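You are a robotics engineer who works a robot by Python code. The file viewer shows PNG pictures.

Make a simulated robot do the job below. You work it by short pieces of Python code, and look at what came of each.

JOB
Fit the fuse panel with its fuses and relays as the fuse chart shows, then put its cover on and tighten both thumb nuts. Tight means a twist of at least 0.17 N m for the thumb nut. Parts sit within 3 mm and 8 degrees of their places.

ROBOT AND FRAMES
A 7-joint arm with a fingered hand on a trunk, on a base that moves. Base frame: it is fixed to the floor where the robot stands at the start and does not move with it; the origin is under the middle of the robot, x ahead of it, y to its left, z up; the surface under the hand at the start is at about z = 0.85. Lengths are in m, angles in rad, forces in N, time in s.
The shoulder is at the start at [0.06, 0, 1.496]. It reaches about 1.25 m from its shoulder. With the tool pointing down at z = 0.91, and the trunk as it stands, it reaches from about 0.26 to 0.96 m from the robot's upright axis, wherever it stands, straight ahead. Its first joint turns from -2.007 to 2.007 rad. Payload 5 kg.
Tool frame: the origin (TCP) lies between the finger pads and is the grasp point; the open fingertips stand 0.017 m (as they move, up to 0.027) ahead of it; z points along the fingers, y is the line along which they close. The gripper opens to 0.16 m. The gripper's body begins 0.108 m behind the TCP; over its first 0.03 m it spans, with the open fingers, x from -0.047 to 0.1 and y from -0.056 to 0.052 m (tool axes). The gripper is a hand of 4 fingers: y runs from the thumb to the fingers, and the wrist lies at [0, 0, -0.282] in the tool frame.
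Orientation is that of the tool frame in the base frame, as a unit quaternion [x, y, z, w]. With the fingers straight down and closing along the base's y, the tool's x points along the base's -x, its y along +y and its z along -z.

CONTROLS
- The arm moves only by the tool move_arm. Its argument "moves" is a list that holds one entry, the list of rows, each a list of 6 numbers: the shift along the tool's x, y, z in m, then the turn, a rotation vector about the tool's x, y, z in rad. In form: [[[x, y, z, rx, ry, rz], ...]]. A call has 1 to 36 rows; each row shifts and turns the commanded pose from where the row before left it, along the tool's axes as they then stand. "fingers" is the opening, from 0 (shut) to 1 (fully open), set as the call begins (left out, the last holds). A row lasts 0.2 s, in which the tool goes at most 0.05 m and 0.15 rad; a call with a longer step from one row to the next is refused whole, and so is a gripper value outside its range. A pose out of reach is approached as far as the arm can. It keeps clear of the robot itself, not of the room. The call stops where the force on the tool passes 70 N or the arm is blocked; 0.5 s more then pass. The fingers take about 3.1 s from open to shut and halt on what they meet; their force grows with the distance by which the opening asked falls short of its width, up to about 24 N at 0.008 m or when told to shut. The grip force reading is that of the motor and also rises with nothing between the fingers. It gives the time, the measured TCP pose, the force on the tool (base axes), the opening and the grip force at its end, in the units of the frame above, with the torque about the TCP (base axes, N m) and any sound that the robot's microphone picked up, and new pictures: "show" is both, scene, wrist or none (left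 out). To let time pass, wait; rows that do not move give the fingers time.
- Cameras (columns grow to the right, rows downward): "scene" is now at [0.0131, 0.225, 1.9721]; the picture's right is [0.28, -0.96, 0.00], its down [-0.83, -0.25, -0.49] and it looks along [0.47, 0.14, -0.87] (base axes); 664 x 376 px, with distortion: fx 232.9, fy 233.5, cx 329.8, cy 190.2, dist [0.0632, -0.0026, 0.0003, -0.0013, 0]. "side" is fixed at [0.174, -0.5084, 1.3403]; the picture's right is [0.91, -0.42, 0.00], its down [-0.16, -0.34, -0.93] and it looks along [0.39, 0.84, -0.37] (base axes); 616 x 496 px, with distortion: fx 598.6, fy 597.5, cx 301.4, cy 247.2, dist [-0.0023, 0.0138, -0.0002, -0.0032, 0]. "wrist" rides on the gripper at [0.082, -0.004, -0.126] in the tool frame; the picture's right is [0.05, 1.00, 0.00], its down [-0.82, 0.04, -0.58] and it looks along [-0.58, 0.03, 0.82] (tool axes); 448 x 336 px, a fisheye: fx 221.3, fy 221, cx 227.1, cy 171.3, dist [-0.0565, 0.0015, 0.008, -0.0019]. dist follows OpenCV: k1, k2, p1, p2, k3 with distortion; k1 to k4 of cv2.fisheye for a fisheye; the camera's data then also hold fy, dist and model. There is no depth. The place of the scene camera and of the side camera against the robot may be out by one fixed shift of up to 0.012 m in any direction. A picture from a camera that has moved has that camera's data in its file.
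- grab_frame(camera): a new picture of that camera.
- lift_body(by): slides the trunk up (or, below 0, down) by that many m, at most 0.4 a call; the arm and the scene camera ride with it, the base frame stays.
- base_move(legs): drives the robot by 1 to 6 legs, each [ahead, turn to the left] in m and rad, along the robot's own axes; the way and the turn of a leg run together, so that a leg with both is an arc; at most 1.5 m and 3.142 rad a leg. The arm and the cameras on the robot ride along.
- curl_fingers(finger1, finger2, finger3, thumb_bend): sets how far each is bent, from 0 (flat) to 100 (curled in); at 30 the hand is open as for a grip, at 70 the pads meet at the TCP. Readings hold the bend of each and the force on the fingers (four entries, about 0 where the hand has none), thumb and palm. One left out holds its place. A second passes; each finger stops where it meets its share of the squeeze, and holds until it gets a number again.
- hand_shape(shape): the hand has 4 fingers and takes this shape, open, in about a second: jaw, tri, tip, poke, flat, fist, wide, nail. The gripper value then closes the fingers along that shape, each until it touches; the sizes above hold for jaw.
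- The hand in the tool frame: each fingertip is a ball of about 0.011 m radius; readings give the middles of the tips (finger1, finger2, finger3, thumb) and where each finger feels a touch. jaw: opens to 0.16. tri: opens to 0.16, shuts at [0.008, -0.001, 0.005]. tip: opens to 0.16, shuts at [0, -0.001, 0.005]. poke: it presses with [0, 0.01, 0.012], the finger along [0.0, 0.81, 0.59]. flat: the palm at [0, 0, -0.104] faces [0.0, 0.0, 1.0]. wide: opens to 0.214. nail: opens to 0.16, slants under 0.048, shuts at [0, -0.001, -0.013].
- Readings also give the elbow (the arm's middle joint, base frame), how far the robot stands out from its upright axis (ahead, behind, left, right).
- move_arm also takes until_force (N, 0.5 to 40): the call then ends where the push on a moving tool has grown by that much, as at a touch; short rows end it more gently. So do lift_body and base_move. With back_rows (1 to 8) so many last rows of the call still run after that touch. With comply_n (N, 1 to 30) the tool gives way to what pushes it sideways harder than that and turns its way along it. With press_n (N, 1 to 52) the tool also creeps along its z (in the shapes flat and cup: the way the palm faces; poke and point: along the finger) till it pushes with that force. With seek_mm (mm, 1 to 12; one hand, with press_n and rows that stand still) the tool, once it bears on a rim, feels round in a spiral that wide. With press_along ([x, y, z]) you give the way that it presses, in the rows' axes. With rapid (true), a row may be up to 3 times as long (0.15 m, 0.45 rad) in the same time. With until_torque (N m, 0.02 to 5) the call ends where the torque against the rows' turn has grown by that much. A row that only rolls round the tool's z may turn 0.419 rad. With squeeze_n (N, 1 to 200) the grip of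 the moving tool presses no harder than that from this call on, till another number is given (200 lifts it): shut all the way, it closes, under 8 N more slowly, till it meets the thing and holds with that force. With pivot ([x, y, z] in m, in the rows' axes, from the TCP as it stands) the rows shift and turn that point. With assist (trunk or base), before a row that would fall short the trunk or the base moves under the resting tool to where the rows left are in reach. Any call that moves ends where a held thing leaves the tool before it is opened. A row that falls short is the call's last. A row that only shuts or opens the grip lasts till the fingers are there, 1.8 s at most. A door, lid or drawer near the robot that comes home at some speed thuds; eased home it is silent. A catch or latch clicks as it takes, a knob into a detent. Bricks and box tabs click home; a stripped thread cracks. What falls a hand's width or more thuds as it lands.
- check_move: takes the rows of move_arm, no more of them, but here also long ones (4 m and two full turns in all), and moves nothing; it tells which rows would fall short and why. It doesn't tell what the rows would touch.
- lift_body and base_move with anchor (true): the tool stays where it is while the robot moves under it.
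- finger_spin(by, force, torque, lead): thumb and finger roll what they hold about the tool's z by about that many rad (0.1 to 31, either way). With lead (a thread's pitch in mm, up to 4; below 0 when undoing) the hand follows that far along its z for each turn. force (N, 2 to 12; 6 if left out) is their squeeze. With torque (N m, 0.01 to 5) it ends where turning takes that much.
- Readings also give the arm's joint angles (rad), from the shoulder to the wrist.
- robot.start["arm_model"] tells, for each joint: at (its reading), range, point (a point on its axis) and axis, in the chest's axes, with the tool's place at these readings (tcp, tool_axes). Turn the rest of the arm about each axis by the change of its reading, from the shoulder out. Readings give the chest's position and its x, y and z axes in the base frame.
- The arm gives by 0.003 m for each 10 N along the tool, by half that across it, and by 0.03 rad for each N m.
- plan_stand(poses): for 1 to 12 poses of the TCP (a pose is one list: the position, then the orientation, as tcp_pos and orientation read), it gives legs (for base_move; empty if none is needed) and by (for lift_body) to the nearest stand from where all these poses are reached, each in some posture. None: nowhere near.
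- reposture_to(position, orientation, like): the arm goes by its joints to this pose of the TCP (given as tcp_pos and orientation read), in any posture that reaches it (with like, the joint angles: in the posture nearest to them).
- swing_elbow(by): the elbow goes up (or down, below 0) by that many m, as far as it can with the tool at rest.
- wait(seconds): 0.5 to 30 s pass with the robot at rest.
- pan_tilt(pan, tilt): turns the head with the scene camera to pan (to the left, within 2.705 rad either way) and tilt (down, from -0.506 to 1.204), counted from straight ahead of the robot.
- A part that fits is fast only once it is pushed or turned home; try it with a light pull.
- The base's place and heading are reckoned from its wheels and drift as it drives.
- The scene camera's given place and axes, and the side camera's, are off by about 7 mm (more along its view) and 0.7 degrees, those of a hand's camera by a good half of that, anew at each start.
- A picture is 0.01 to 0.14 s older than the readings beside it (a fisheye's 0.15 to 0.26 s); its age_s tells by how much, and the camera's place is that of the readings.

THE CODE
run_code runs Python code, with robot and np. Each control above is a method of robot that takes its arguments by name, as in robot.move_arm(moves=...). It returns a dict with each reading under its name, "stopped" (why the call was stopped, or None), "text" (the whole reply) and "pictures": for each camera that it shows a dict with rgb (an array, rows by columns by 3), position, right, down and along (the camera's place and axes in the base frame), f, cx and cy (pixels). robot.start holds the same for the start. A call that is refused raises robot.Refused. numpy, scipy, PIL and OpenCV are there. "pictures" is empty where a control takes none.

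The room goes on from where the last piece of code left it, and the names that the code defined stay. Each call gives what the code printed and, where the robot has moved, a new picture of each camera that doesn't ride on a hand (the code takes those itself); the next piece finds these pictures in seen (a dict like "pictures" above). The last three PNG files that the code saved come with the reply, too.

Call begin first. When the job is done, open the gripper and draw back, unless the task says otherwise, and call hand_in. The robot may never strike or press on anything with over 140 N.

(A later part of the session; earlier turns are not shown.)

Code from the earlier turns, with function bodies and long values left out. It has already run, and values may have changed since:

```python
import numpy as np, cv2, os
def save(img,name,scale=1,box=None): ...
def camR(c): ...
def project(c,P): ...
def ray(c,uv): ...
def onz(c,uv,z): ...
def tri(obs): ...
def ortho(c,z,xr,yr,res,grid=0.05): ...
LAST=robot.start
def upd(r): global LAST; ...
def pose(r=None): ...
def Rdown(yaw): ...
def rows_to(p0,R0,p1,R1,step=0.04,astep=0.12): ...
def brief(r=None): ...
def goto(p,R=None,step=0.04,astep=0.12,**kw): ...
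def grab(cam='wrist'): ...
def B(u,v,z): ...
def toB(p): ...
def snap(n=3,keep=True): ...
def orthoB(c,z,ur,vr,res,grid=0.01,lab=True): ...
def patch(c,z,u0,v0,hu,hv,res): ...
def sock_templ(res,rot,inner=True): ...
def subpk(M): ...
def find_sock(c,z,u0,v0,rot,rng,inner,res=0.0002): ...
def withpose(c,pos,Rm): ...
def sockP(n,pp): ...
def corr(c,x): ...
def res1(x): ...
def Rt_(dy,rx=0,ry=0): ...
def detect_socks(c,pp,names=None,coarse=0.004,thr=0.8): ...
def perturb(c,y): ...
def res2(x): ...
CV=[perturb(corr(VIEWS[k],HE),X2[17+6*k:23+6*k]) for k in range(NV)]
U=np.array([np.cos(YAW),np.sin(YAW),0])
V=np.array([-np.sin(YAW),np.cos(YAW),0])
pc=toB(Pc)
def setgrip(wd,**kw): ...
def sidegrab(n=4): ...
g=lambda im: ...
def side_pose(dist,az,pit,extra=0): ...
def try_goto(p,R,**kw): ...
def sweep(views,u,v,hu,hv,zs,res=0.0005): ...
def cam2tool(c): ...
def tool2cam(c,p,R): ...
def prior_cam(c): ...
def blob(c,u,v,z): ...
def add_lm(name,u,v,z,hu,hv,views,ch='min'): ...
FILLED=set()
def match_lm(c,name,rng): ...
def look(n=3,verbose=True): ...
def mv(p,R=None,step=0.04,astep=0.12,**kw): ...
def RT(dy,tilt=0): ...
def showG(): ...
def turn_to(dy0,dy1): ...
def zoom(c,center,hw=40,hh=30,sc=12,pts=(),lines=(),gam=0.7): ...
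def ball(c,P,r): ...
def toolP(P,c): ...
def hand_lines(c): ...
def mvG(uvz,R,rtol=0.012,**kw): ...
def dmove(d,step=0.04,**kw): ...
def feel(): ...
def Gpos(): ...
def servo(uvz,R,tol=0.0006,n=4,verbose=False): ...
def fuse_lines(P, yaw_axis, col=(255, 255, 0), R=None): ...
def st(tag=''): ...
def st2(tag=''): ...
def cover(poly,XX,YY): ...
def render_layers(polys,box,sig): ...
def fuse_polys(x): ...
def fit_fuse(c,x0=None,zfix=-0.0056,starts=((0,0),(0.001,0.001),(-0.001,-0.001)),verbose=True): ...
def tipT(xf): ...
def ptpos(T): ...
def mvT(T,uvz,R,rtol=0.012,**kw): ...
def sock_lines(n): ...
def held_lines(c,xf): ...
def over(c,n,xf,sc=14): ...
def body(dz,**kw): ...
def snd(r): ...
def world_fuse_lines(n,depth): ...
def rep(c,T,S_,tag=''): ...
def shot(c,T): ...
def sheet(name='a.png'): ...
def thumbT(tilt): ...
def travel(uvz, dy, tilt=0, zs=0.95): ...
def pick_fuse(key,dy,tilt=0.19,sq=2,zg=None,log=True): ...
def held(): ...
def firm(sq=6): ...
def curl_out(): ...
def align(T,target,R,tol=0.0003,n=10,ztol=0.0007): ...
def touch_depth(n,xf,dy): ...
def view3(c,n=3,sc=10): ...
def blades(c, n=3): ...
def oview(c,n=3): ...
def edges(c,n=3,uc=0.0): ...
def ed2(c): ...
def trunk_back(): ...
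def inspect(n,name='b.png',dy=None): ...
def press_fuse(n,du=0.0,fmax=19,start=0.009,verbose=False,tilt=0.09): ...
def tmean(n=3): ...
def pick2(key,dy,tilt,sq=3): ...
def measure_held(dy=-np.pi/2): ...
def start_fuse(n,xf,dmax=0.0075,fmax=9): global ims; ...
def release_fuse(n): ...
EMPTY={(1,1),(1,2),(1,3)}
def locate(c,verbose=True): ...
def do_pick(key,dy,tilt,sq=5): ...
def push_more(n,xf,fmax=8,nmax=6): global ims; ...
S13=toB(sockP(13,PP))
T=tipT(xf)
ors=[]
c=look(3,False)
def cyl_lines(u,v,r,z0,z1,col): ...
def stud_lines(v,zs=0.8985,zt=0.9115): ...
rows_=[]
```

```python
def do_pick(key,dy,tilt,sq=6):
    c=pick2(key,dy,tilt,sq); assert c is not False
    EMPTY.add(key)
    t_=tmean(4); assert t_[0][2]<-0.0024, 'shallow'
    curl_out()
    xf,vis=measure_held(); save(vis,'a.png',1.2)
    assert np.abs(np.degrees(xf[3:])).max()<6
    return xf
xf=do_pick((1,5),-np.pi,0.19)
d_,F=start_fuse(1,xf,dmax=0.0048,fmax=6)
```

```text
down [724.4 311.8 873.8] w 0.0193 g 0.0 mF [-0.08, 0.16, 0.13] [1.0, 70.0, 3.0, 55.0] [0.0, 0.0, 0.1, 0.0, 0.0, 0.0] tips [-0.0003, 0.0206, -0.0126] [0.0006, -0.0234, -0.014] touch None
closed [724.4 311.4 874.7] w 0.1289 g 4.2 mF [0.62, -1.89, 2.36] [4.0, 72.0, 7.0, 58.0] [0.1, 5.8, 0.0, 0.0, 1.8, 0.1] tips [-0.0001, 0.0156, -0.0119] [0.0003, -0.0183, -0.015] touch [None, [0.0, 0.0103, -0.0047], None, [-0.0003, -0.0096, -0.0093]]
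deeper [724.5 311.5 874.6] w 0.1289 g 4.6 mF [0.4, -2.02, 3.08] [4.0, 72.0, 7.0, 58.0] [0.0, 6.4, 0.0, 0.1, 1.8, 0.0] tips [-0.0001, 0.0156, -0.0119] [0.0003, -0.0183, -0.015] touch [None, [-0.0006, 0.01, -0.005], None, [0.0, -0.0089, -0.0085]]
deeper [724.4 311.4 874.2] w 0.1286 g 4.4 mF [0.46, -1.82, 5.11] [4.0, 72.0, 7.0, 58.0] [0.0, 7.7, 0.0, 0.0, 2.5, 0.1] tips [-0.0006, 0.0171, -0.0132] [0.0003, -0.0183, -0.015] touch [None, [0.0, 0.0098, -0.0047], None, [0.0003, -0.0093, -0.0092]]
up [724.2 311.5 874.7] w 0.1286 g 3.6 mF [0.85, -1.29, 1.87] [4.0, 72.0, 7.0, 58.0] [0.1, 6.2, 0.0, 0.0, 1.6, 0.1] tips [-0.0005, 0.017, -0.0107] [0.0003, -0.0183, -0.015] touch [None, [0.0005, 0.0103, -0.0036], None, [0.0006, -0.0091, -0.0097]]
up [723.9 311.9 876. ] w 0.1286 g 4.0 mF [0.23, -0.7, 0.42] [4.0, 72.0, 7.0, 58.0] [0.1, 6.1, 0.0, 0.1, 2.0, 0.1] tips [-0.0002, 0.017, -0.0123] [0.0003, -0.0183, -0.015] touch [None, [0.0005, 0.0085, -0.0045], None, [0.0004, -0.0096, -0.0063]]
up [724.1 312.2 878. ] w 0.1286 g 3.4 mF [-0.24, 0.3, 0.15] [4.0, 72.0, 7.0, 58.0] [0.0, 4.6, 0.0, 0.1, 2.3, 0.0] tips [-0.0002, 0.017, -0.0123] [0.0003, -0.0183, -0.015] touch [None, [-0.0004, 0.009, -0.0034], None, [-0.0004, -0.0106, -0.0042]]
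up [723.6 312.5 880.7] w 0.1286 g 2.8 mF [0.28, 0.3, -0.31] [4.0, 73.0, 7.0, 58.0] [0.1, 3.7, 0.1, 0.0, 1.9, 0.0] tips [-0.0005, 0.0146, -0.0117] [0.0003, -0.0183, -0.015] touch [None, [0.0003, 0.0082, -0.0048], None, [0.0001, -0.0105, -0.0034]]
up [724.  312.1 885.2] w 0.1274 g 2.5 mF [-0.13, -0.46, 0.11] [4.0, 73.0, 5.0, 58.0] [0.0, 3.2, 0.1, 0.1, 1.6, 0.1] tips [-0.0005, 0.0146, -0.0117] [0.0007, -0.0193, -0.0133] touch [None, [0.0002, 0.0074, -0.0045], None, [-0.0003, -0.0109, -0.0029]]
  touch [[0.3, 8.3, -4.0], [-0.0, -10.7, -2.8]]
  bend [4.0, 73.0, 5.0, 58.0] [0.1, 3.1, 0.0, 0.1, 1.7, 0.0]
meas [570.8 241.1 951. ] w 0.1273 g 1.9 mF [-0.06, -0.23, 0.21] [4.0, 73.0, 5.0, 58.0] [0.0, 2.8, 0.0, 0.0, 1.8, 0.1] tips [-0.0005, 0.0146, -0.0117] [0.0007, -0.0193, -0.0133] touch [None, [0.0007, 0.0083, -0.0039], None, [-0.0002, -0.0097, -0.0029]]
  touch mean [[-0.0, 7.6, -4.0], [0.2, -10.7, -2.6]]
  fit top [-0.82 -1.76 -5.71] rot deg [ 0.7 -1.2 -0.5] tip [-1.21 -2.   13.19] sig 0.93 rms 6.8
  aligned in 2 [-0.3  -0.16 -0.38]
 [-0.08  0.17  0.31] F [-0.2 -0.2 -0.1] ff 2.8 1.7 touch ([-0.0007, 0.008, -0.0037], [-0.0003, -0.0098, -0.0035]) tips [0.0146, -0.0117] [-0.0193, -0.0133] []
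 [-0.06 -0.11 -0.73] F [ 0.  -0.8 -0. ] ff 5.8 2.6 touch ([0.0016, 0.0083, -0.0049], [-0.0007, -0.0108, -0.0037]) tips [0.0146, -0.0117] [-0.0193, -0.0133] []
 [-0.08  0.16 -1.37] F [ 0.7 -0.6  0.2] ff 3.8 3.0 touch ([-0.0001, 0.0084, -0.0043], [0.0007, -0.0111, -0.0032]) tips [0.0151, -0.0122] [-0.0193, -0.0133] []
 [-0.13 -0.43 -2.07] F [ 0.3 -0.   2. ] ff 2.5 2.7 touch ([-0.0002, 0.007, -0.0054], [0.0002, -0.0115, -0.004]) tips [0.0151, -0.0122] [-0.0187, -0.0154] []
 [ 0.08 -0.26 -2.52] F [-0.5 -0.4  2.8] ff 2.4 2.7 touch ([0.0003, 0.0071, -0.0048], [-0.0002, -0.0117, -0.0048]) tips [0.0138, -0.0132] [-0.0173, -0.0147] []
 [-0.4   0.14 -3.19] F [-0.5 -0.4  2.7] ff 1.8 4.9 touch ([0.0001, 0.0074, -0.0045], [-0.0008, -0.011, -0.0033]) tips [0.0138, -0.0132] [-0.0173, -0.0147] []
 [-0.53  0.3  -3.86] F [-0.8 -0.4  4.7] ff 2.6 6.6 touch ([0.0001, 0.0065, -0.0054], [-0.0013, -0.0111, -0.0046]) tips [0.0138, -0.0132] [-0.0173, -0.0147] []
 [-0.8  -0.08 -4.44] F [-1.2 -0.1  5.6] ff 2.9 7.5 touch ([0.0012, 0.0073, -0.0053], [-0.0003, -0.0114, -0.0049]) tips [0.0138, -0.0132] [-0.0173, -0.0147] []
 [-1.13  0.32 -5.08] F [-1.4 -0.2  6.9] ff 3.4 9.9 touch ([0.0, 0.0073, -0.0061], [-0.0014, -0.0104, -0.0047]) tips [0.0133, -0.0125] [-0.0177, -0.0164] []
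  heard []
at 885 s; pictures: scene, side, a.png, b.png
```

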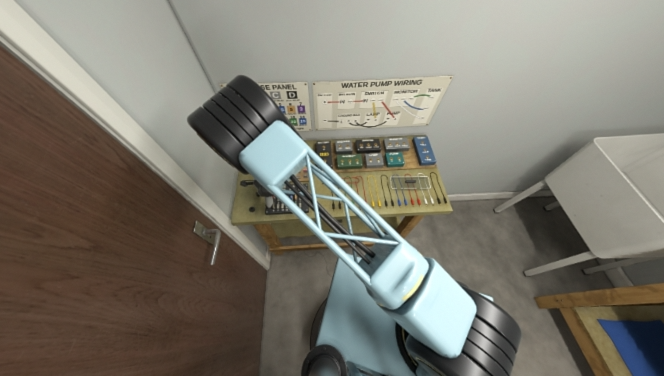

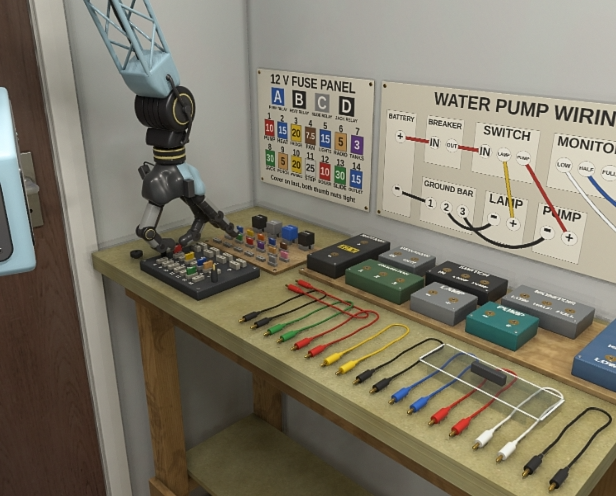

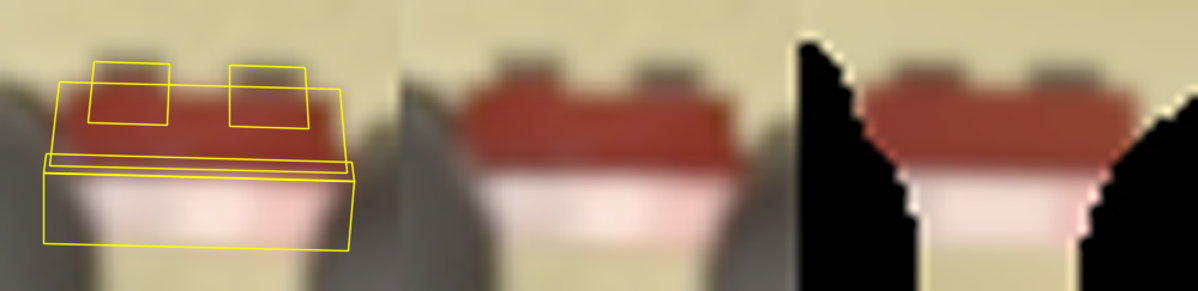

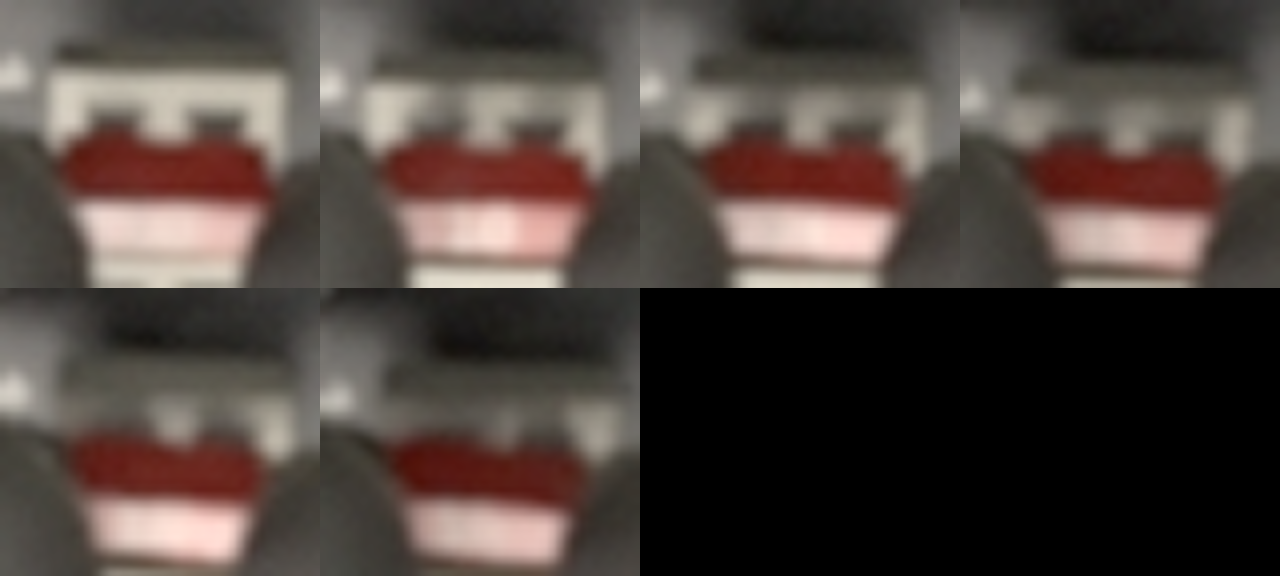

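```python
def release_fuse(n):
    if LAST['mean force'][2]>4.5: body(0.001); look(1,False)
    setgrip(0.024); look(1,False); st2('open')
    body(0.014); c=look(3,False); FILLED.add(n); trunk_back(); look(1,False)
    if Gpos()[2]<0.915: dmove((0,0,0.916-Gpos()[2]),step=0.008)
    e=edges(c,n); print('  standing: foot,top',e)
    return c,e
c,e=release_fuse(1); save(oview(c,1),'a.png',1.3)
assert -1.5<e[0]<2.5 and -1<e[1]<4.6
press_fuse(1); _=inspect(1)
```

```text
open [603.1 421.6 889.4] w 0.0241 g 0.0 mF [-0.27, 0.11, -0.25] [1.0, 70.0, 1.0, 54.0] [0.1, 0.0, 0.0, 0.1, 0.0, 0.0] tips [0.0001, 0.0228, -0.0128] [0.0002, -0.0249, -0.0141] touch None
  standing: foot,top (np.float64(0.7), np.float64(2.0))
  aligned in 1 [ 0.26  0.19 -0.35]
  press 7.4:-0.1 6.0:-0.0 4.8:0.2 4.5:1.6 4.7:4.1 3.8:6.8 3.4:7.3 3.2:9.7 2.2:10.3 0.9:9.2 -0.2:9.7* -1.1:10.5 -1.3:11.8 -1.5:15.5 -1.4:16.1 -1.7:18.2 -2.2:22.1
  heard ['heard: snap'] ff [0.1, 0.0, 0.0, 0.1, 21.8, 0.0] touch [None, None, None, [0.0002, -0.0207, -0.0022]]
at 927 s; pictures: scene, side, a.png, b.png
```

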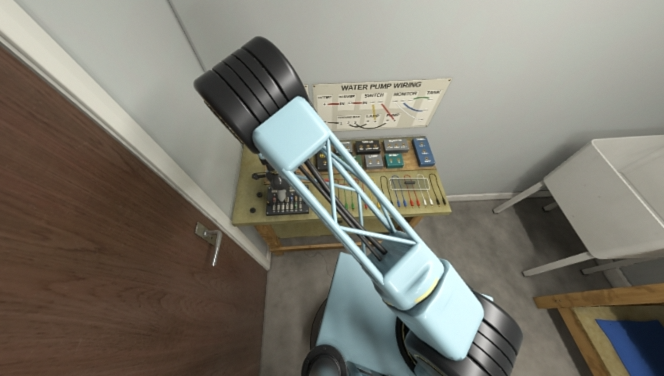

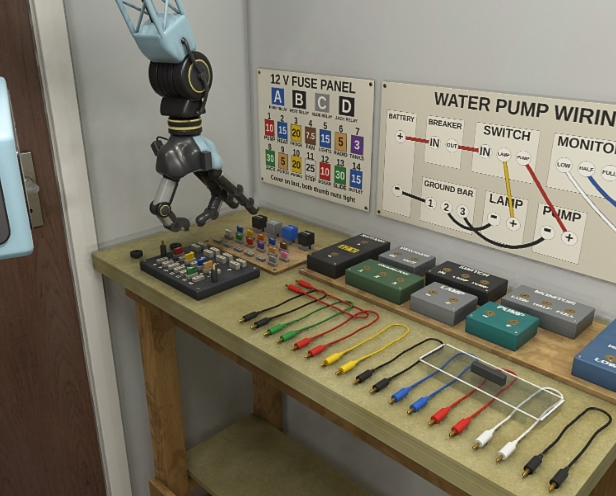

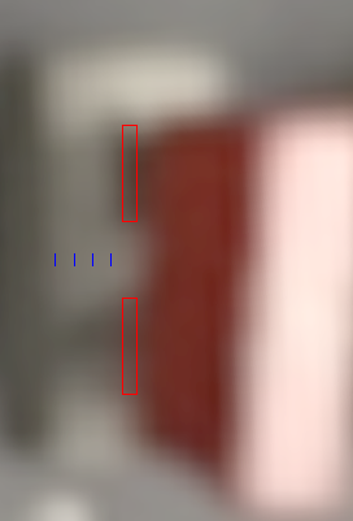

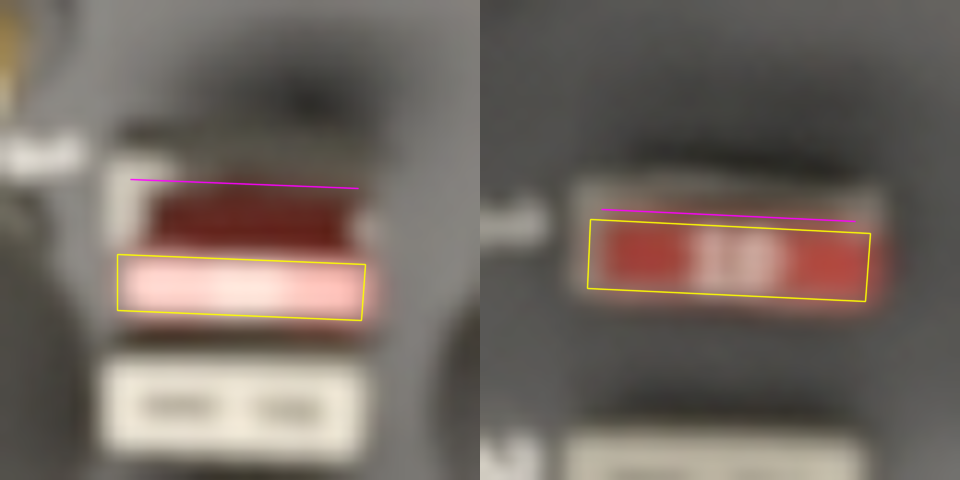

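```python
xf=do_pick((3,5),0.05,0.19,sq=5)
d_,F=start_fuse(4,xf,dmax=0.0045,fmax=5.5)
```

```text
down [788.5 311.4 874.2] w 0.0208 g 0.1 mF [0.01, 0.23, 0.13] [2.0, 70.0, 2.0, 56.0] [0.0, 0.0, 0.0, 0.0, 0.0, 0.0] tips [0.0002, 0.0205, -0.0121] [-0.0002, -0.0235, -0.0138] touch None
closed [788.6 312.3 874.9] w 0.1256 g 3.4 mF [-1.13, 2.42, 1.83] [6.0, 72.0, 8.0, 58.0] [0.0, 5.6, 0.0, 0.1, 2.0, 0.0] tips [0.0004, 0.0171, -0.0128] [-0.0002, -0.018, -0.0152] touch [None, [0.0008, 0.0093, -0.0045], None, [0.0001, -0.0088, -0.008]]
deeper [788.6 312.4 874.7] w 0.1256 g 3.8 mF [-1.7, 2.88, 3.1] [6.0, 72.0, 8.0, 58.0] [0.0, 6.1, 0.0, 0.0, 2.3, 0.0] tips [0.0004, 0.0171, -0.0128] [-0.0002, -0.018, -0.0152] touch [None, [0.0003, 0.0103, -0.004], None, [-0.0008, -0.0084, -0.0083]]
deeper [788.8 312.5 874.4] w 0.1256 g 5.0 mF [-1.65, 1.94, 5.61] [6.0, 72.0, 8.0, 58.0] [0.0, 7.5, 0.0, 0.1, 3.0, 0.0] tips [0.0004, 0.0171, -0.0128] [-0.0002, -0.018, -0.0152] touch [None, [0.001, 0.0097, -0.0041], None, [-0.001, -0.0078, -0.0079]]
up [788.7 312.1 875. ] w 0.1257 g 3.7 mF [-1.16, 2.09, 1.92] [6.0, 72.0, 8.0, 58.0] [0.1, 5.4, 0.0, 0.0, 2.0, 0.0] tips [0.0004, 0.0171, -0.0128] [-0.0002, -0.018, -0.0152] touch [None, [0.0004, 0.0107, -0.004], None, [0.0, -0.0079, -0.008]]
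up [788.8 311.5 876.8] w 0.1257 g 3.0 mF [-0.95, 1.78, 1.36] [6.0, 72.0, 8.0, 58.0] [0.1, 4.2, 0.0, 0.1, 1.8, 0.0] tips [0.0004, 0.0171, -0.0128] [-0.0002, -0.018, -0.0152] touch [None, [0.0023, 0.01, -0.0031], None, [0.0, -0.009, -0.0036]]
up [789.1 311.5 878.2] w 0.1275 g 3.4 mF [-0.01, -0.58, -0.23] [4.0, 72.0, 5.0, 58.0] [0.0, 3.0, 0.0, 0.0, 3.2, 0.0] tips [0.0, 0.0162, -0.0125] [-0.0006, -0.0178, -0.0141] touch [None, [0.0008, 0.0092, -0.0034], None, [-0.0013, -0.0104, -0.0031]]
up [788.6 311.  880.9] w 0.1275 g 3.0 mF [-0.1, 0.0, 0.24] [4.0, 72.0, 5.0, 58.0] [0.1, 3.0, 0.0, 0.0, 3.1, 0.0] tips [0.0, 0.0162, -0.0125] [-0.0006, -0.0178, -0.0141] touch [None, [0.0002, 0.0089, -0.0026], None, [-0.0003, -0.0101, -0.0027]]
up [788.4 311.  885.5] w 0.1275 g 3.0 mF [-0.11, -0.01, -0.03] [4.0, 72.0, 5.0, 58.0] [0.0, 3.1, 0.1, 0.0, 3.2, 0.0] tips [0.0, 0.0162, -0.0125] [-0.0006, -0.0178, -0.0141] touch [None, [0.0011, 0.0095, -0.0024], None, [0.0007, -0.0096, -0.0022]]
  touch [[1.2, 8.8, -2.9], [0.2, -9.9, -3.2]]
  bend [4.0, 72.0, 0.0, 58.0] [0.0, 3.1, 0.0, 0.0, 3.2, 0.0]
meas [570.2 240.2 950.6] w 0.1275 g 2.6 mF [0.09, 0.1, 0.08] [4.0, 72.0, 0.0, 58.0] [0.0, 3.1, 0.1, 0.1, 3.1, 0.1] tips [0.0, 0.0162, -0.0125] [-0.0006, -0.0178, -0.0141] touch [None, [0.0011, 0.0099, -0.0041], None, [0.0007, -0.0094, -0.002]]
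  touch mean [[0.9, 9.0, -2.9], [0.1, -9.7, -1.8]]
  fit top [-1.25 -0.82 -5.25] rot deg [ 1.3 -1.   0.8] tip [-1.57 -1.25 13.64] sig 0.97 rms 6.7
  aligned in 6 [ 0.31 -0.2  -0.41]
 [ 0.33 -0.2   1.61] F [-0.   0.1 -0.1] ff 3.1 3.2 touch ([-0.0007, 0.0087, -0.0025], [0.0, -0.01, -0.0022]) tips [0.0162, -0.0125] [-0.0178, -0.0141] []
 [ 0.51 -0.28 -0.22] F [ 0.2 -0.4  0.2] ff 3.1 3.4 touch ([-0.0005, 0.0093, -0.0033], [-0.0002, -0.0102, -0.0029]) tips [0.0162, -0.0125] [-0.0193, -0.0139] []
 [ 0.5  -0.24 -0.2 ] F [ 0.2 -0.1  0. ] ff 3.2 3.4 touch ([0.0, 0.0089, -0.0033], [-0.0001, -0.01, -0.0028]) tips [0.0162, -0.0125] [-0.0193, -0.0139] []
 [ 0.7  -0.73 -1.37] F [0.  0.2 1.5] ff 3.9 3.5 touch ([0.0011, 0.0086, -0.0022], [-0.0002, -0.0104, -0.003]) tips [0.0158, -0.0128] [-0.0193, -0.0139] []
 [ 0.39 -0.38 -2.77] F [-0.8 -0.5  1.5] ff 4.2 4.1 touch ([0.0008, 0.0085, -0.0044], [-0.0012, -0.0099, -0.0038]) tips [0.0158, -0.0128] [-0.0193, -0.0139] []
 [ 0.39 -0.16 -3.02] F [-1.  -0.5  2.8] ff 4.8 5.3 touch ([-0.0002, 0.0076, -0.0044], [-0.0012, -0.0099, -0.005]) tips [0.0158, -0.0128] [-0.0193, -0.0139] []
 [ 0.48 -0.68 -3.56] F [-1.   0.3  4.5] ff 4.4 6.0 touch ([0.0001, 0.0083, -0.0048], [-0.0009, -0.0104, -0.0043]) tips [0.0158, -0.0128] [-0.0189, -0.0146] []
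 [ 0.47 -0.28 -3.97] F [-0.5 -0.1  4.7] ff 4.9 5.8 touch ([0.0001, 0.0081, -0.0047], [-0.0007, -0.0113, -0.0043]) tips [0.0158, -0.0128] [-0.0189, -0.0146] []
 [ 0.39 -0.27 -4.6 ] F [-0.8  0.1  6.1] ff 5.3 6.6 touch ([-0.0004, 0.0079, -0.0048], [-0.0011, -0.011, -0.005]) tips [0.0158, -0.0128] [-0.0189, -0.0146] []
  heard []
at 994 s; pictures: scene, side, a.png, b.png
```

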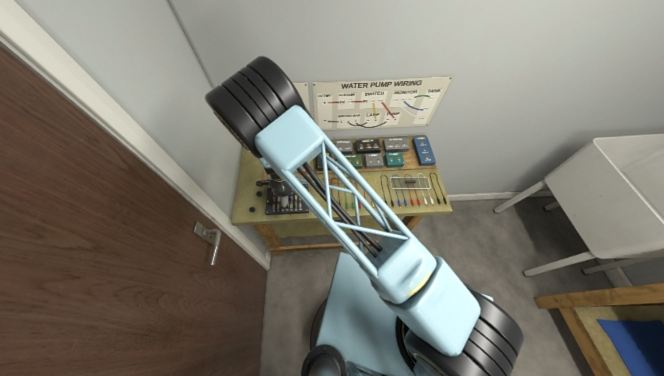

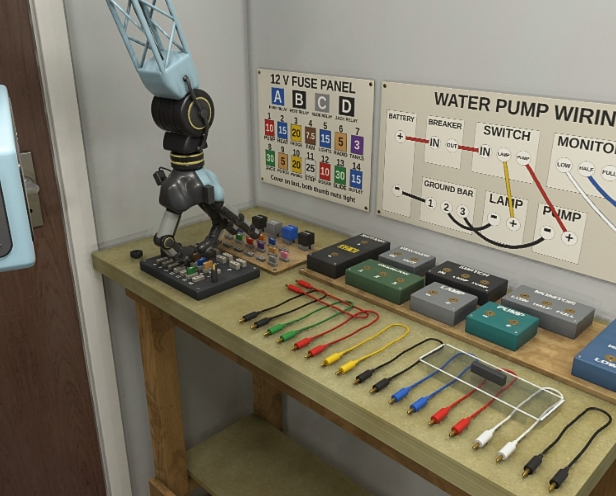

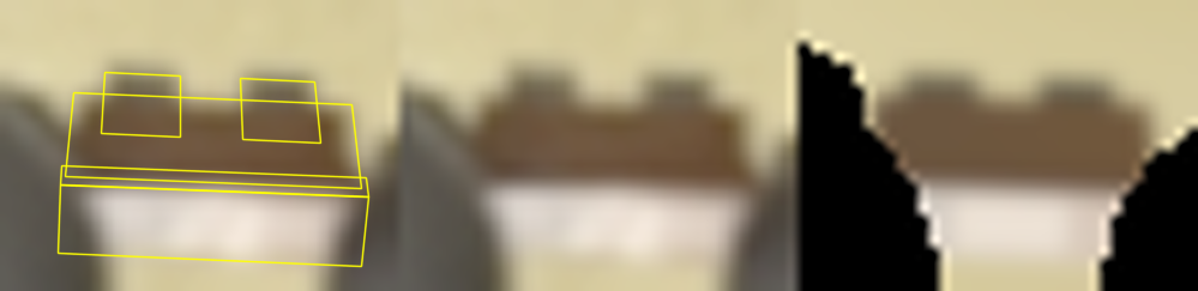

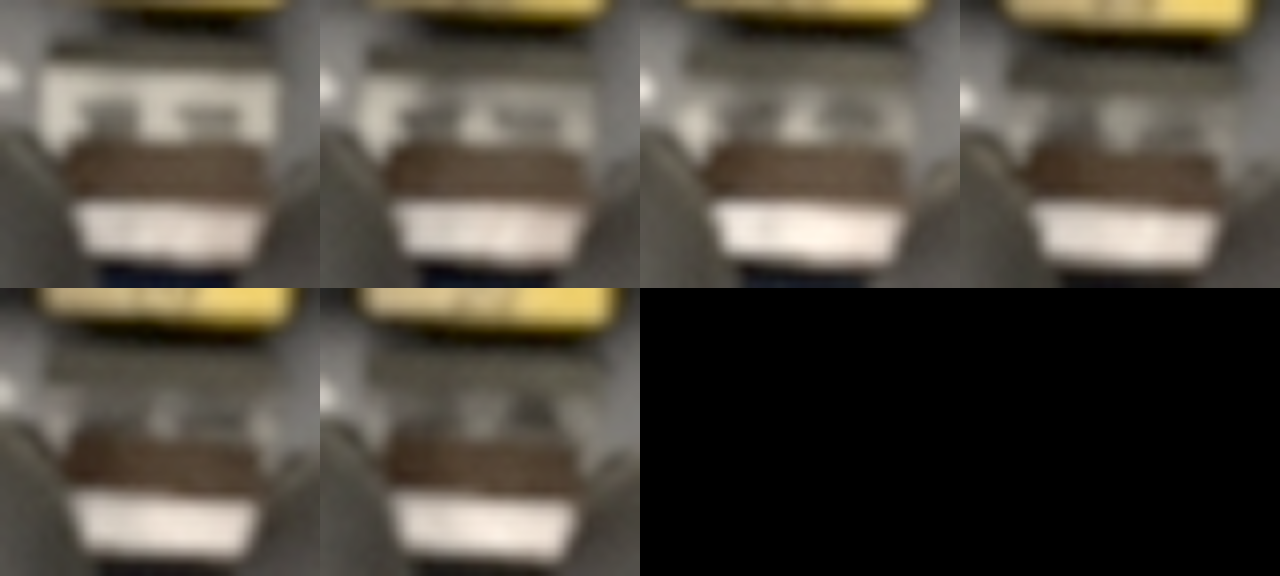

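```python
def finish(n,tilt=0.1):
    c,e=release_fuse(n); im=oview(c,n)
    if not(-1.5<e[0]<2.5 and -1<e[1]<4.6): save(im,'c.png',1.3); raise Exception('check standing')
    h=press_fuse(n,tilt=tilt); i2=inspect(n,None)
    save(np.hstack([cv2.resize(im,(326,480)),i2]),'c.png'); return h
finish(4)
```

```text
open [603.  362.1 890.4] w 0.023 g 0.1 mF [0.0, 0.07, -0.07] [2.0, 70.0, 1.0, 55.0] [0.1, 0.1, 0.0, 0.0, 0.0, 0.0] tips [0.0004, 0.0227, -0.0123] [0.0012, -0.0249, -0.0144] touch None
  standing: foot,top (np.float64(1.8), np.float64(2.8))
  aligned in 2 [ 0.39 -0.41  0.05]
  press 7.7:0.2 6.3:-0.1 5.1:0.1 4.5:2.3 4.2:3.1 3.6:5.9 3.9:8.1 3.0:8.5 1.5:8.5 0.7:8.3* -0.0:9.3 -0.5:11.8 -1.2:13.6 -1.2:14.8 -1.2:18.4 -1.4:22.4
  heard ['heard: snap'] ff [0.0, 0.1, 0.0, 0.0, 22.4, 0.0] touch [None, None, None, [-0.0002, -0.0211, -0.0026]]
at 1036 s; pictures: scene, side, c.png
```

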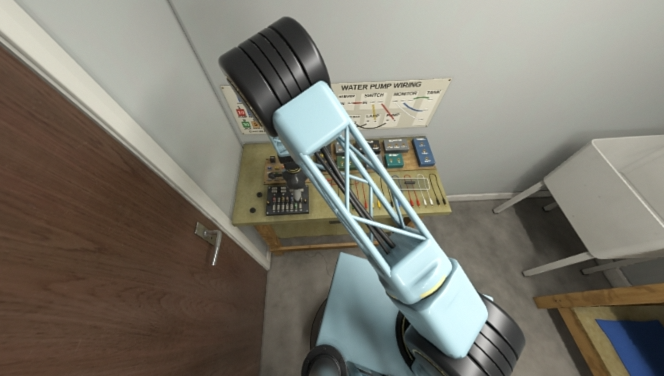

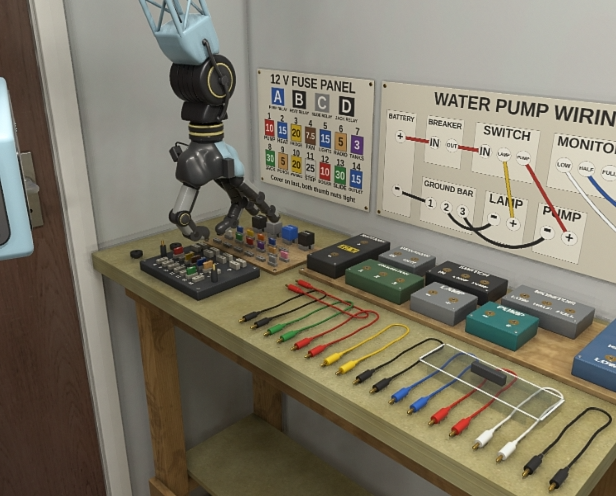

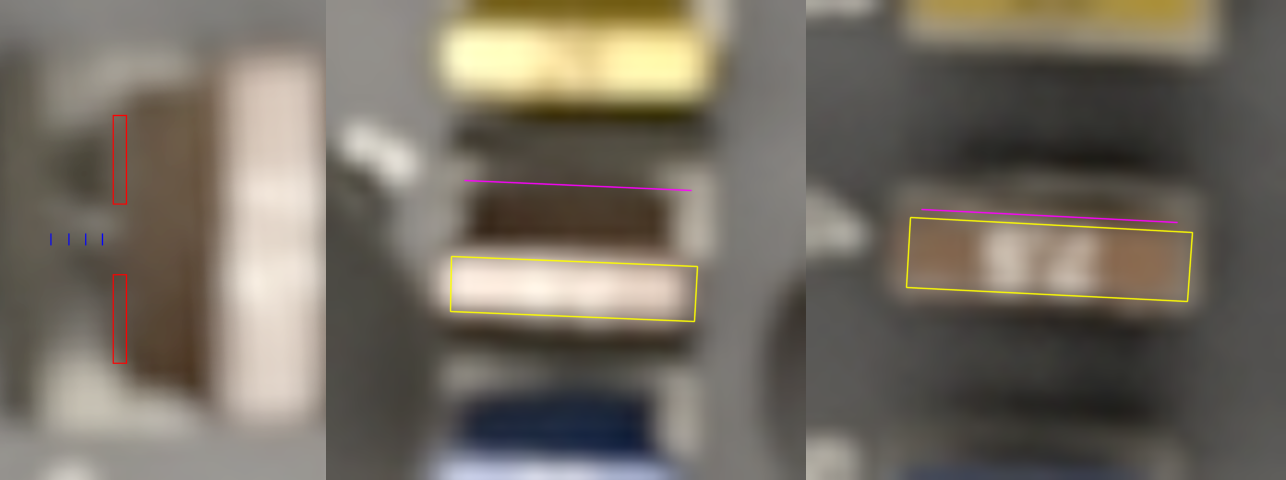

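```python
def whole(key,dy,tilt,n,sq=5):
    xf=do_pick(key,dy,tilt,sq)
    d_,F=start_fuse(n,xf,dmax=0.0045,fmax=5.5)
    assert d_>0.003, 'not started'
    return finish(n,0.11)
whole((3,4),0.04,0.17,2)
```

```text
down [788.3 348.  874.2] w 0.0195 g 0.1 mF [0.01, -0.06, -0.2] [1.0, 70.0, 2.0, 55.0] [0.1, 0.0, 0.1, 0.0, 0.0, 0.0] tips [-0.0008, 0.0217, -0.0119] [0.0005, -0.0231, -0.0141] touch None
closed [788.3 348.6 874.9] w 0.1275 g 3.5 mF [-0.9, 2.65, 2.13] [5.0, 72.0, 5.0, 58.0] [0.0, 5.7, 0.1, 0.0, 1.7, 0.0] tips [0.0002, 0.0175, -0.0118] [0.0007, -0.0186, -0.0152] touch [None, [0.0005, 0.0094, -0.0052], None, [0.0002, -0.0097, -0.0078]]
deeper [788.3 348.6 874.8] w 0.1274 g 4.2 mF [-1.22, 2.54, 3.23] [5.0, 72.0, 5.0, 58.0] [0.0, 6.6, 0.0, 0.0, 1.8, 0.0] tips [0.0002, 0.0175, -0.0118] [0.0007, -0.0186, -0.0152] touch [None, [-0.0005, 0.0102, -0.0047], None, [0.0004, -0.0084, -0.0077]]
up [787.8 348.1 875.4] w 0.1274 g 3.8 mF [-0.6, 2.68, 1.96] [5.0, 72.0, 5.0, 58.0] [0.1, 6.4, 0.1, 0.2, 1.5, 0.1] tips [0.0002, 0.0175, -0.0118] [0.0002, -0.0182, -0.0147] touch [None, [0.0004, 0.0105, -0.004], None, [-0.0002, -0.0095, -0.0082]]
up [788.2 347.6 877.3] w 0.1274 g 4.4 mF [-0.14, 0.07, 0.67] [5.0, 72.0, 5.0, 58.0] [0.0, 5.5, 0.0, 0.0, 3.1, 0.0] tips [-0.0006, 0.0157, -0.0112] [0.001, -0.0189, -0.0154] touch [None, [-0.0002, 0.009, -0.0036], None, [0.0003, -0.0105, -0.0032]]
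up [788.  347.4 879.5] w 0.1265 g 4.3 mF [-0.06, 0.04, 0.08] [5.0, 72.0, 5.0, 58.0] [0.0, 5.5, 0.0, 0.0, 2.6, 0.0] tips [-0.0006, 0.0157, -0.0112] [-0.0005, -0.0193, -0.0142] touch [None, [0.0002, 0.0094, -0.0044], None, [0.0, -0.0092, -0.0028]]
up [788.4 347.8 882.4] w 0.1265 g 4.3 mF [-0.06, -0.39, -0.1] [5.0, 72.0, 5.0, 58.0] [0.1, 5.5, 0.1, 0.0, 2.6, 0.0] tips [-0.0006, 0.0157, -0.0112] [-0.0005, -0.0193, -0.0142] touch [None, [-0.0005, 0.0088, -0.0037], None, [-0.0004, -0.0101, -0.003]]
up [787.6 347.2 886.5] w 0.1265 g 4.5 mF [-0.19, -0.3, 0.24] [5.0, 72.0, 5.0, 58.0] [0.1, 5.5, 0.1, 0.1, 2.7, 0.0] tips [-0.0006, 0.0157, -0.0112] [-0.0005, -0.0193, -0.0142] touch [None, [-0.0001, 0.0092, -0.004], None, [0.0, -0.0102, -0.0029]]
  touch [[-0.2, 9.0, -4.3], [0.3, -10.0, -3.2]]
  bend [1.0, 72.0, 3.0, 58.0] [0.0, 5.5, 0.1, 0.1, 2.7, 0.0]
meas [569.3 238.5 950.4] w 0.1313 g 4.3 mF [0.14, 0.14, -0.1] [1.0, 72.0, 3.0, 58.0] [0.0, 5.4, 0.0, 0.0, 2.7, 0.0] tips [-0.0006, 0.0157, -0.0112] [-0.0005, -0.0193, -0.0142] touch [None, [-0.0005, 0.0091, -0.0043], None, [0.0006, -0.0099, -0.0025]]
  touch mean [[0.0, 9.0, -4.0], [0.2, -9.9, -3.0]]
  fit top [-1.14 -1.06 -5.79] rot deg [ 0.9 -1.7  1.3] tip [-1.71 -1.37 13.1 ] sig 1.01 rms 7.8
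  aligned in 4 [ 0.   -0.25  0.08]
 [ 0.34 -0.59  1.01] F [-0.2  0.3 -0.1] ff 5.4 2.6 touch ([0.0005, 0.0095, -0.0039], [-0.0009, -0.0094, -0.0037]) tips [0.0157, -0.0112] [-0.0193, -0.0142] []
 [ 0.55 -0.26  0.65] F [ 0.  -0.5  0.1] ff 5.4 2.6 touch ([-0.0002, 0.0092, -0.0038], [-0.0005, -0.0103, -0.0027]) tips [0.0157, -0.0112] [-0.0193, -0.0142] []
 [ 0.77 -0.16 -0.62] F [ 0.1 -0.5  0.1] ff 7.5 3.4 touch ([0.0012, 0.0085, -0.0043], [-0.0004, -0.0102, -0.0039]) tips [0.0157, -0.0112] [-0.0193, -0.0142] []
 [ 0.11 -0.44 -1.28] F [ 0.1 -0.2  1.1] ff 6.4 3.4 touch ([-0.0002, 0.0078, -0.004], [-0.0011, -0.0097, -0.0033]) tips [0.0157, -0.0131] [-0.0193, -0.0142] []
 [ 0.2  -0.23 -1.82] F [-0.1 -0.5  2.4] ff 6.7 3.8 touch ([0.0005, 0.0076, -0.0044], [-0.0013, -0.0097, -0.0029]) tips [0.0157, -0.0131] [-0.0193, -0.0142] []
 [ 0.35 -0.06 -3.3 ] F [-0.4  0.1  3.2] ff 5.7 3.4 touch ([-0.0003, 0.0084, -0.0048], [-0.0009, -0.0104, -0.0043]) tips [0.0157, -0.0131] [-0.0189, -0.0144] []
 [ 0.26 -0.6  -3.56] F [-0.4 -0.1  3.4] ff 5.0 4.5 touch ([0.0, 0.0094, -0.0054], [-0.0018, -0.0106, -0.0042]) tips [0.0157, -0.0131] [-0.0189, -0.0144] []
 [ 0.23 -0.36 -3.85] F [-0.2 -0.1  5.6] ff 5.6 5.3 touch ([-0.0011, 0.0092, -0.0062], [-0.0006, -0.0107, -0.0052]) tips [0.0157, -0.0131] [-0.0189, -0.0144] []
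  heard []
open [603.2 402.  890.6] w 0.0233 g 0.1 mF [0.01, 0.32, 0.05] [1.0, 70.0, 3.0, 54.0] [0.1, 0.0, 0.1, 0.1, 0.0, 0.1] tips [0.0003, 0.0222, -0.0127] [0.0003, -0.0255, -0.0148] touch None
  standing: foot,top (np.float64(1.4), np.float64(2.9))
  aligned in 3 [-0.    0.02  0.55]
  press 8.3:0.0 6.6:0.4 6.1:-0.1 4.9:1.3 4.5:2.9 4.2:5.0 4.3:7.4 3.5:8.9 2.6:8.8 0.9:9.1* 0.3:9.4 -0.8:10.8 -1.1:12.6 -1.3:15.3 -1.3:18.1 -1.3:20.5
  heard ['heard: snap'] ff [0.1, 0.0, 0.1, 0.0, 20.1, 0.1] touch [None, None, None, [0.0002, -0.022, -0.0034]]
at 1143 s; pictures: scene, side, a.png, b.png, c.png
```

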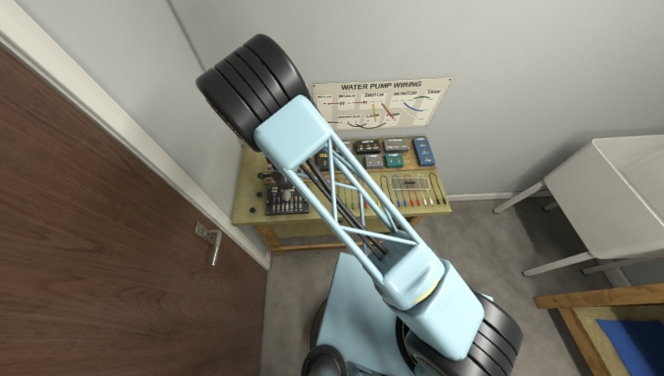

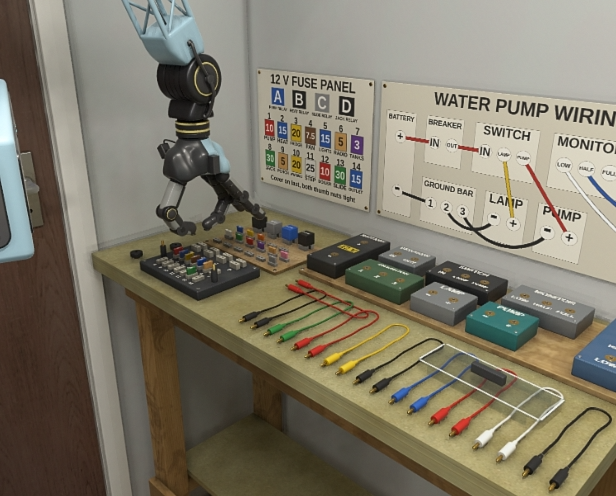

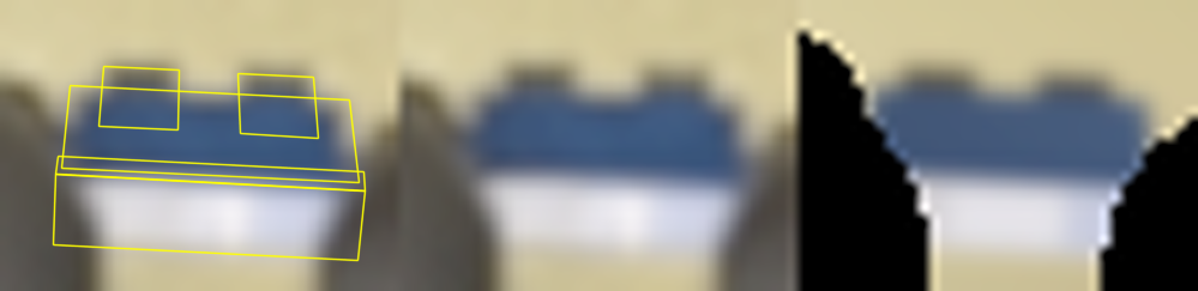

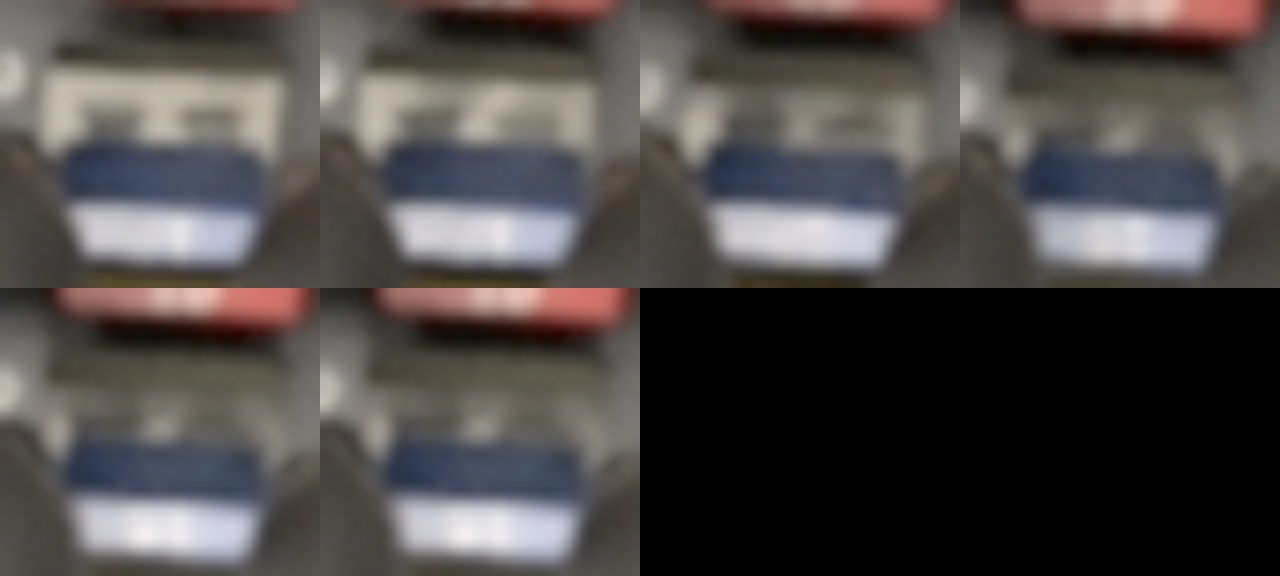

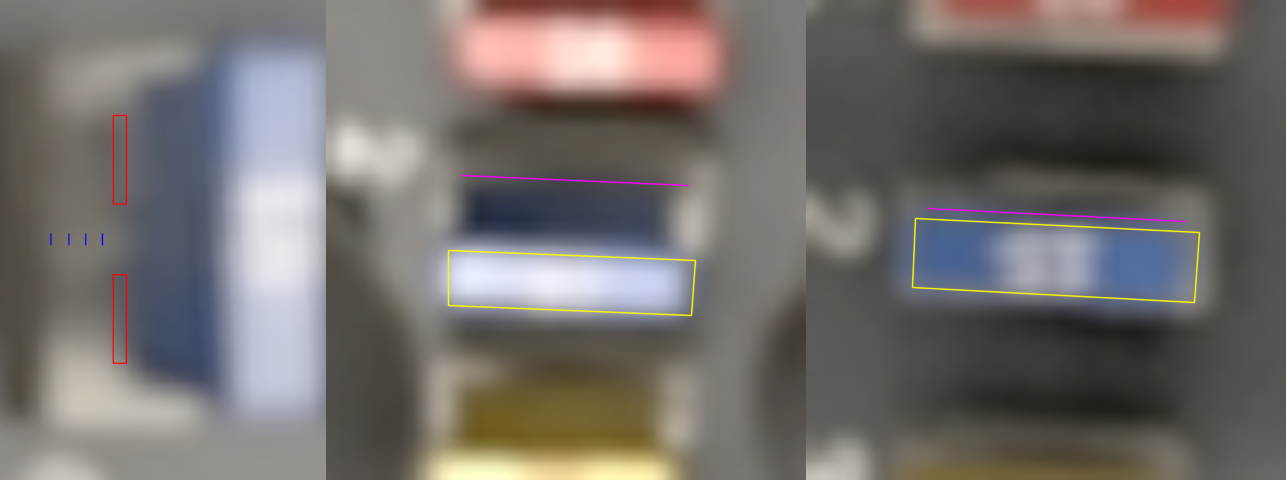

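```python
xf=do_pick((2,1),-np.pi,0.13,5)
```

```text
down [756.9 455.8 875. ] w 0.0194 g 0.1 mF [0.2, 0.15, 0.65] [1.0, 70.0, 2.0, 56.0] [0.0, 0.5, 0.1, 0.1, 0.0, 0.1] tips [-0.0003, 0.0207, -0.012] [-0.0002, -0.023, -0.0134] touch [None, [-0.0001, 0.0268, -0.0028], None, None]
closed [757.  455.2 875.3] w 0.1278 g 2.7 mF [0.78, -1.69, 1.8] [5.0, 72.0, 11.0, 58.0] [0.0, 4.3, 0.0, 0.1, 1.4, 0.0] tips [0.0007, 0.0154, -0.0116] [0.0, -0.0182, -0.014] touch [None, [-0.0001, 0.0085, -0.0037], None, [0.0004, -0.0098, -0.001]]
deeper [757.1 455.2 875.2] w 0.1277 g 3.2 mF [0.32, -2.54, 2.91] [5.0, 72.0, 11.0, 58.0] [0.0, 5.3, 0.0, 0.1, 2.1, 0.0] tips [0.0007, 0.0154, -0.0116] [-0.0004, -0.0183, -0.0148] touch [None, [-0.0003, 0.0089, -0.0032], None, [-0.0001, -0.0102, -0.0034]]
deeper [757.2 455.3 874.9] w 0.1292 g 3.7 mF [0.16, -2.09, 4.35] [2.0, 72.0, 11.0, 58.0] [0.0, 6.0, 0.0, 0.1, 1.8, 0.0] tips [0.0007, 0.0154, -0.0116] [-0.0004, -0.0183, -0.0148] touch [None, [0.0001, 0.0099, -0.005], None, [-0.0003, -0.0103, -0.0023]]
deeper [756.9 455.8 873.9] w 0.1292 g 3.9 mF [1.04, -2.34, 5.34] [2.0, 72.0, 11.0, 58.0] [0.0, 7.0, 0.1, 0.0, 1.1, 0.0] tips [0.0003, 0.0165, -0.0132] [-0.0004, -0.0183, -0.0148] touch [None, [0.0003, 0.0101, -0.0056], None, [0.0005, -0.0091, -0.0041]]
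up [755.9 455.6 874.4] w 0.1295 g 3.4 mF [0.42, 0.42, 2.33] [2.0, 72.0, 11.0, 58.0] [0.1, 3.6, 0.0, 0.0, 2.6, 0.0] tips [0.0003, 0.0165, -0.0132] [-0.0004, -0.0183, -0.0148] touch [None, [0.0005, 0.0096, -0.0052], None, [0.0007, -0.0085, -0.0039]]
up [756.3 455.3 875.6] w 0.1295 g 2.3 mF [0.39, -0.18, -0.14] [2.0, 72.0, 11.0, 58.0] [0.0, 2.6, 0.1, 0.1, 1.6, 0.1] tips [-0.0009, 0.0156, -0.0122] [-0.0004, -0.0183, -0.0148] touch [None, [-0.0004, 0.0101, -0.0037], None, [-0.0009, -0.0098, -0.0031]]
up [756.6 455.  878.2] w 0.1295 g 1.7 mF [0.05, 0.69, -0.17] [2.0, 72.0, 11.0, 58.0] [0.0, 2.6, 0.1, 0.1, 2.0, 0.2] tips [-0.0009, 0.0156, -0.0122] [-0.0004, -0.0183, -0.0148] touch [None, [0.0001, 0.0094, -0.0041], None, [-0.0011, -0.0088, -0.0035]]
up [756.8 455.5 880. ] w 0.1295 g 1.9 mF [-0.37, -0.05, 0.23] [2.0, 72.0, 11.0, 58.0] [0.0, 2.6, 0.0, 0.0, 1.5, 0.1] tips [-0.0009, 0.0156, -0.0122] [-0.0004, -0.0183, -0.0148] touch [None, [-0.0003, 0.0096, -0.0043], None, [-0.0012, -0.0091, -0.0026]]
up [757.2 455.6 884.8] w 0.1295 g 1.9 mF [0.17, -0.07, 0.32] [2.0, 72.0, 11.0, 58.0] [0.0, 2.6, 0.0, 0.1, 1.5, 0.0] tips [-0.0009, 0.0156, -0.0122] [-0.0004, -0.0183, -0.0148] touch [None, [0.0003, 0.0094, -0.0045], None, [-0.0008, -0.0093, -0.003]]
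  touch [[-0.1, 10.1, -4.1], [-0.7, -8.9, -2.7]]
  bend [2.0, 72.0, 11.0, 58.0] [0.1, 2.7, 0.0, 0.1, 1.4, 0.1]
meas [567.8 241.8 949.6] w 0.1295 g 2.1 mF [-0.37, -0.01, -0.08] [2.0, 72.0, 11.0, 58.0] [0.1, 2.4, 0.0, 0.1, 1.3, 0.0] tips [-0.0009, 0.0156, -0.0122] [-0.0004, -0.0183, -0.0148] touch [None, [-0.0006, 0.0097, -0.0035], None, [-0.0001, -0.0091, -0.0026]]
  touch mean [[-0.1, 9.8, -2.8], [-0.0, -9.1, -3.0]]
  fit top [-1.65 -0.02 -5.49] rot deg [ 6.   0.3 -1.3] tip [-1.58 -2.   13.3 ] sig 0.90 rms 7.2
at 1190 s; pictures: scene, side, a.png
```

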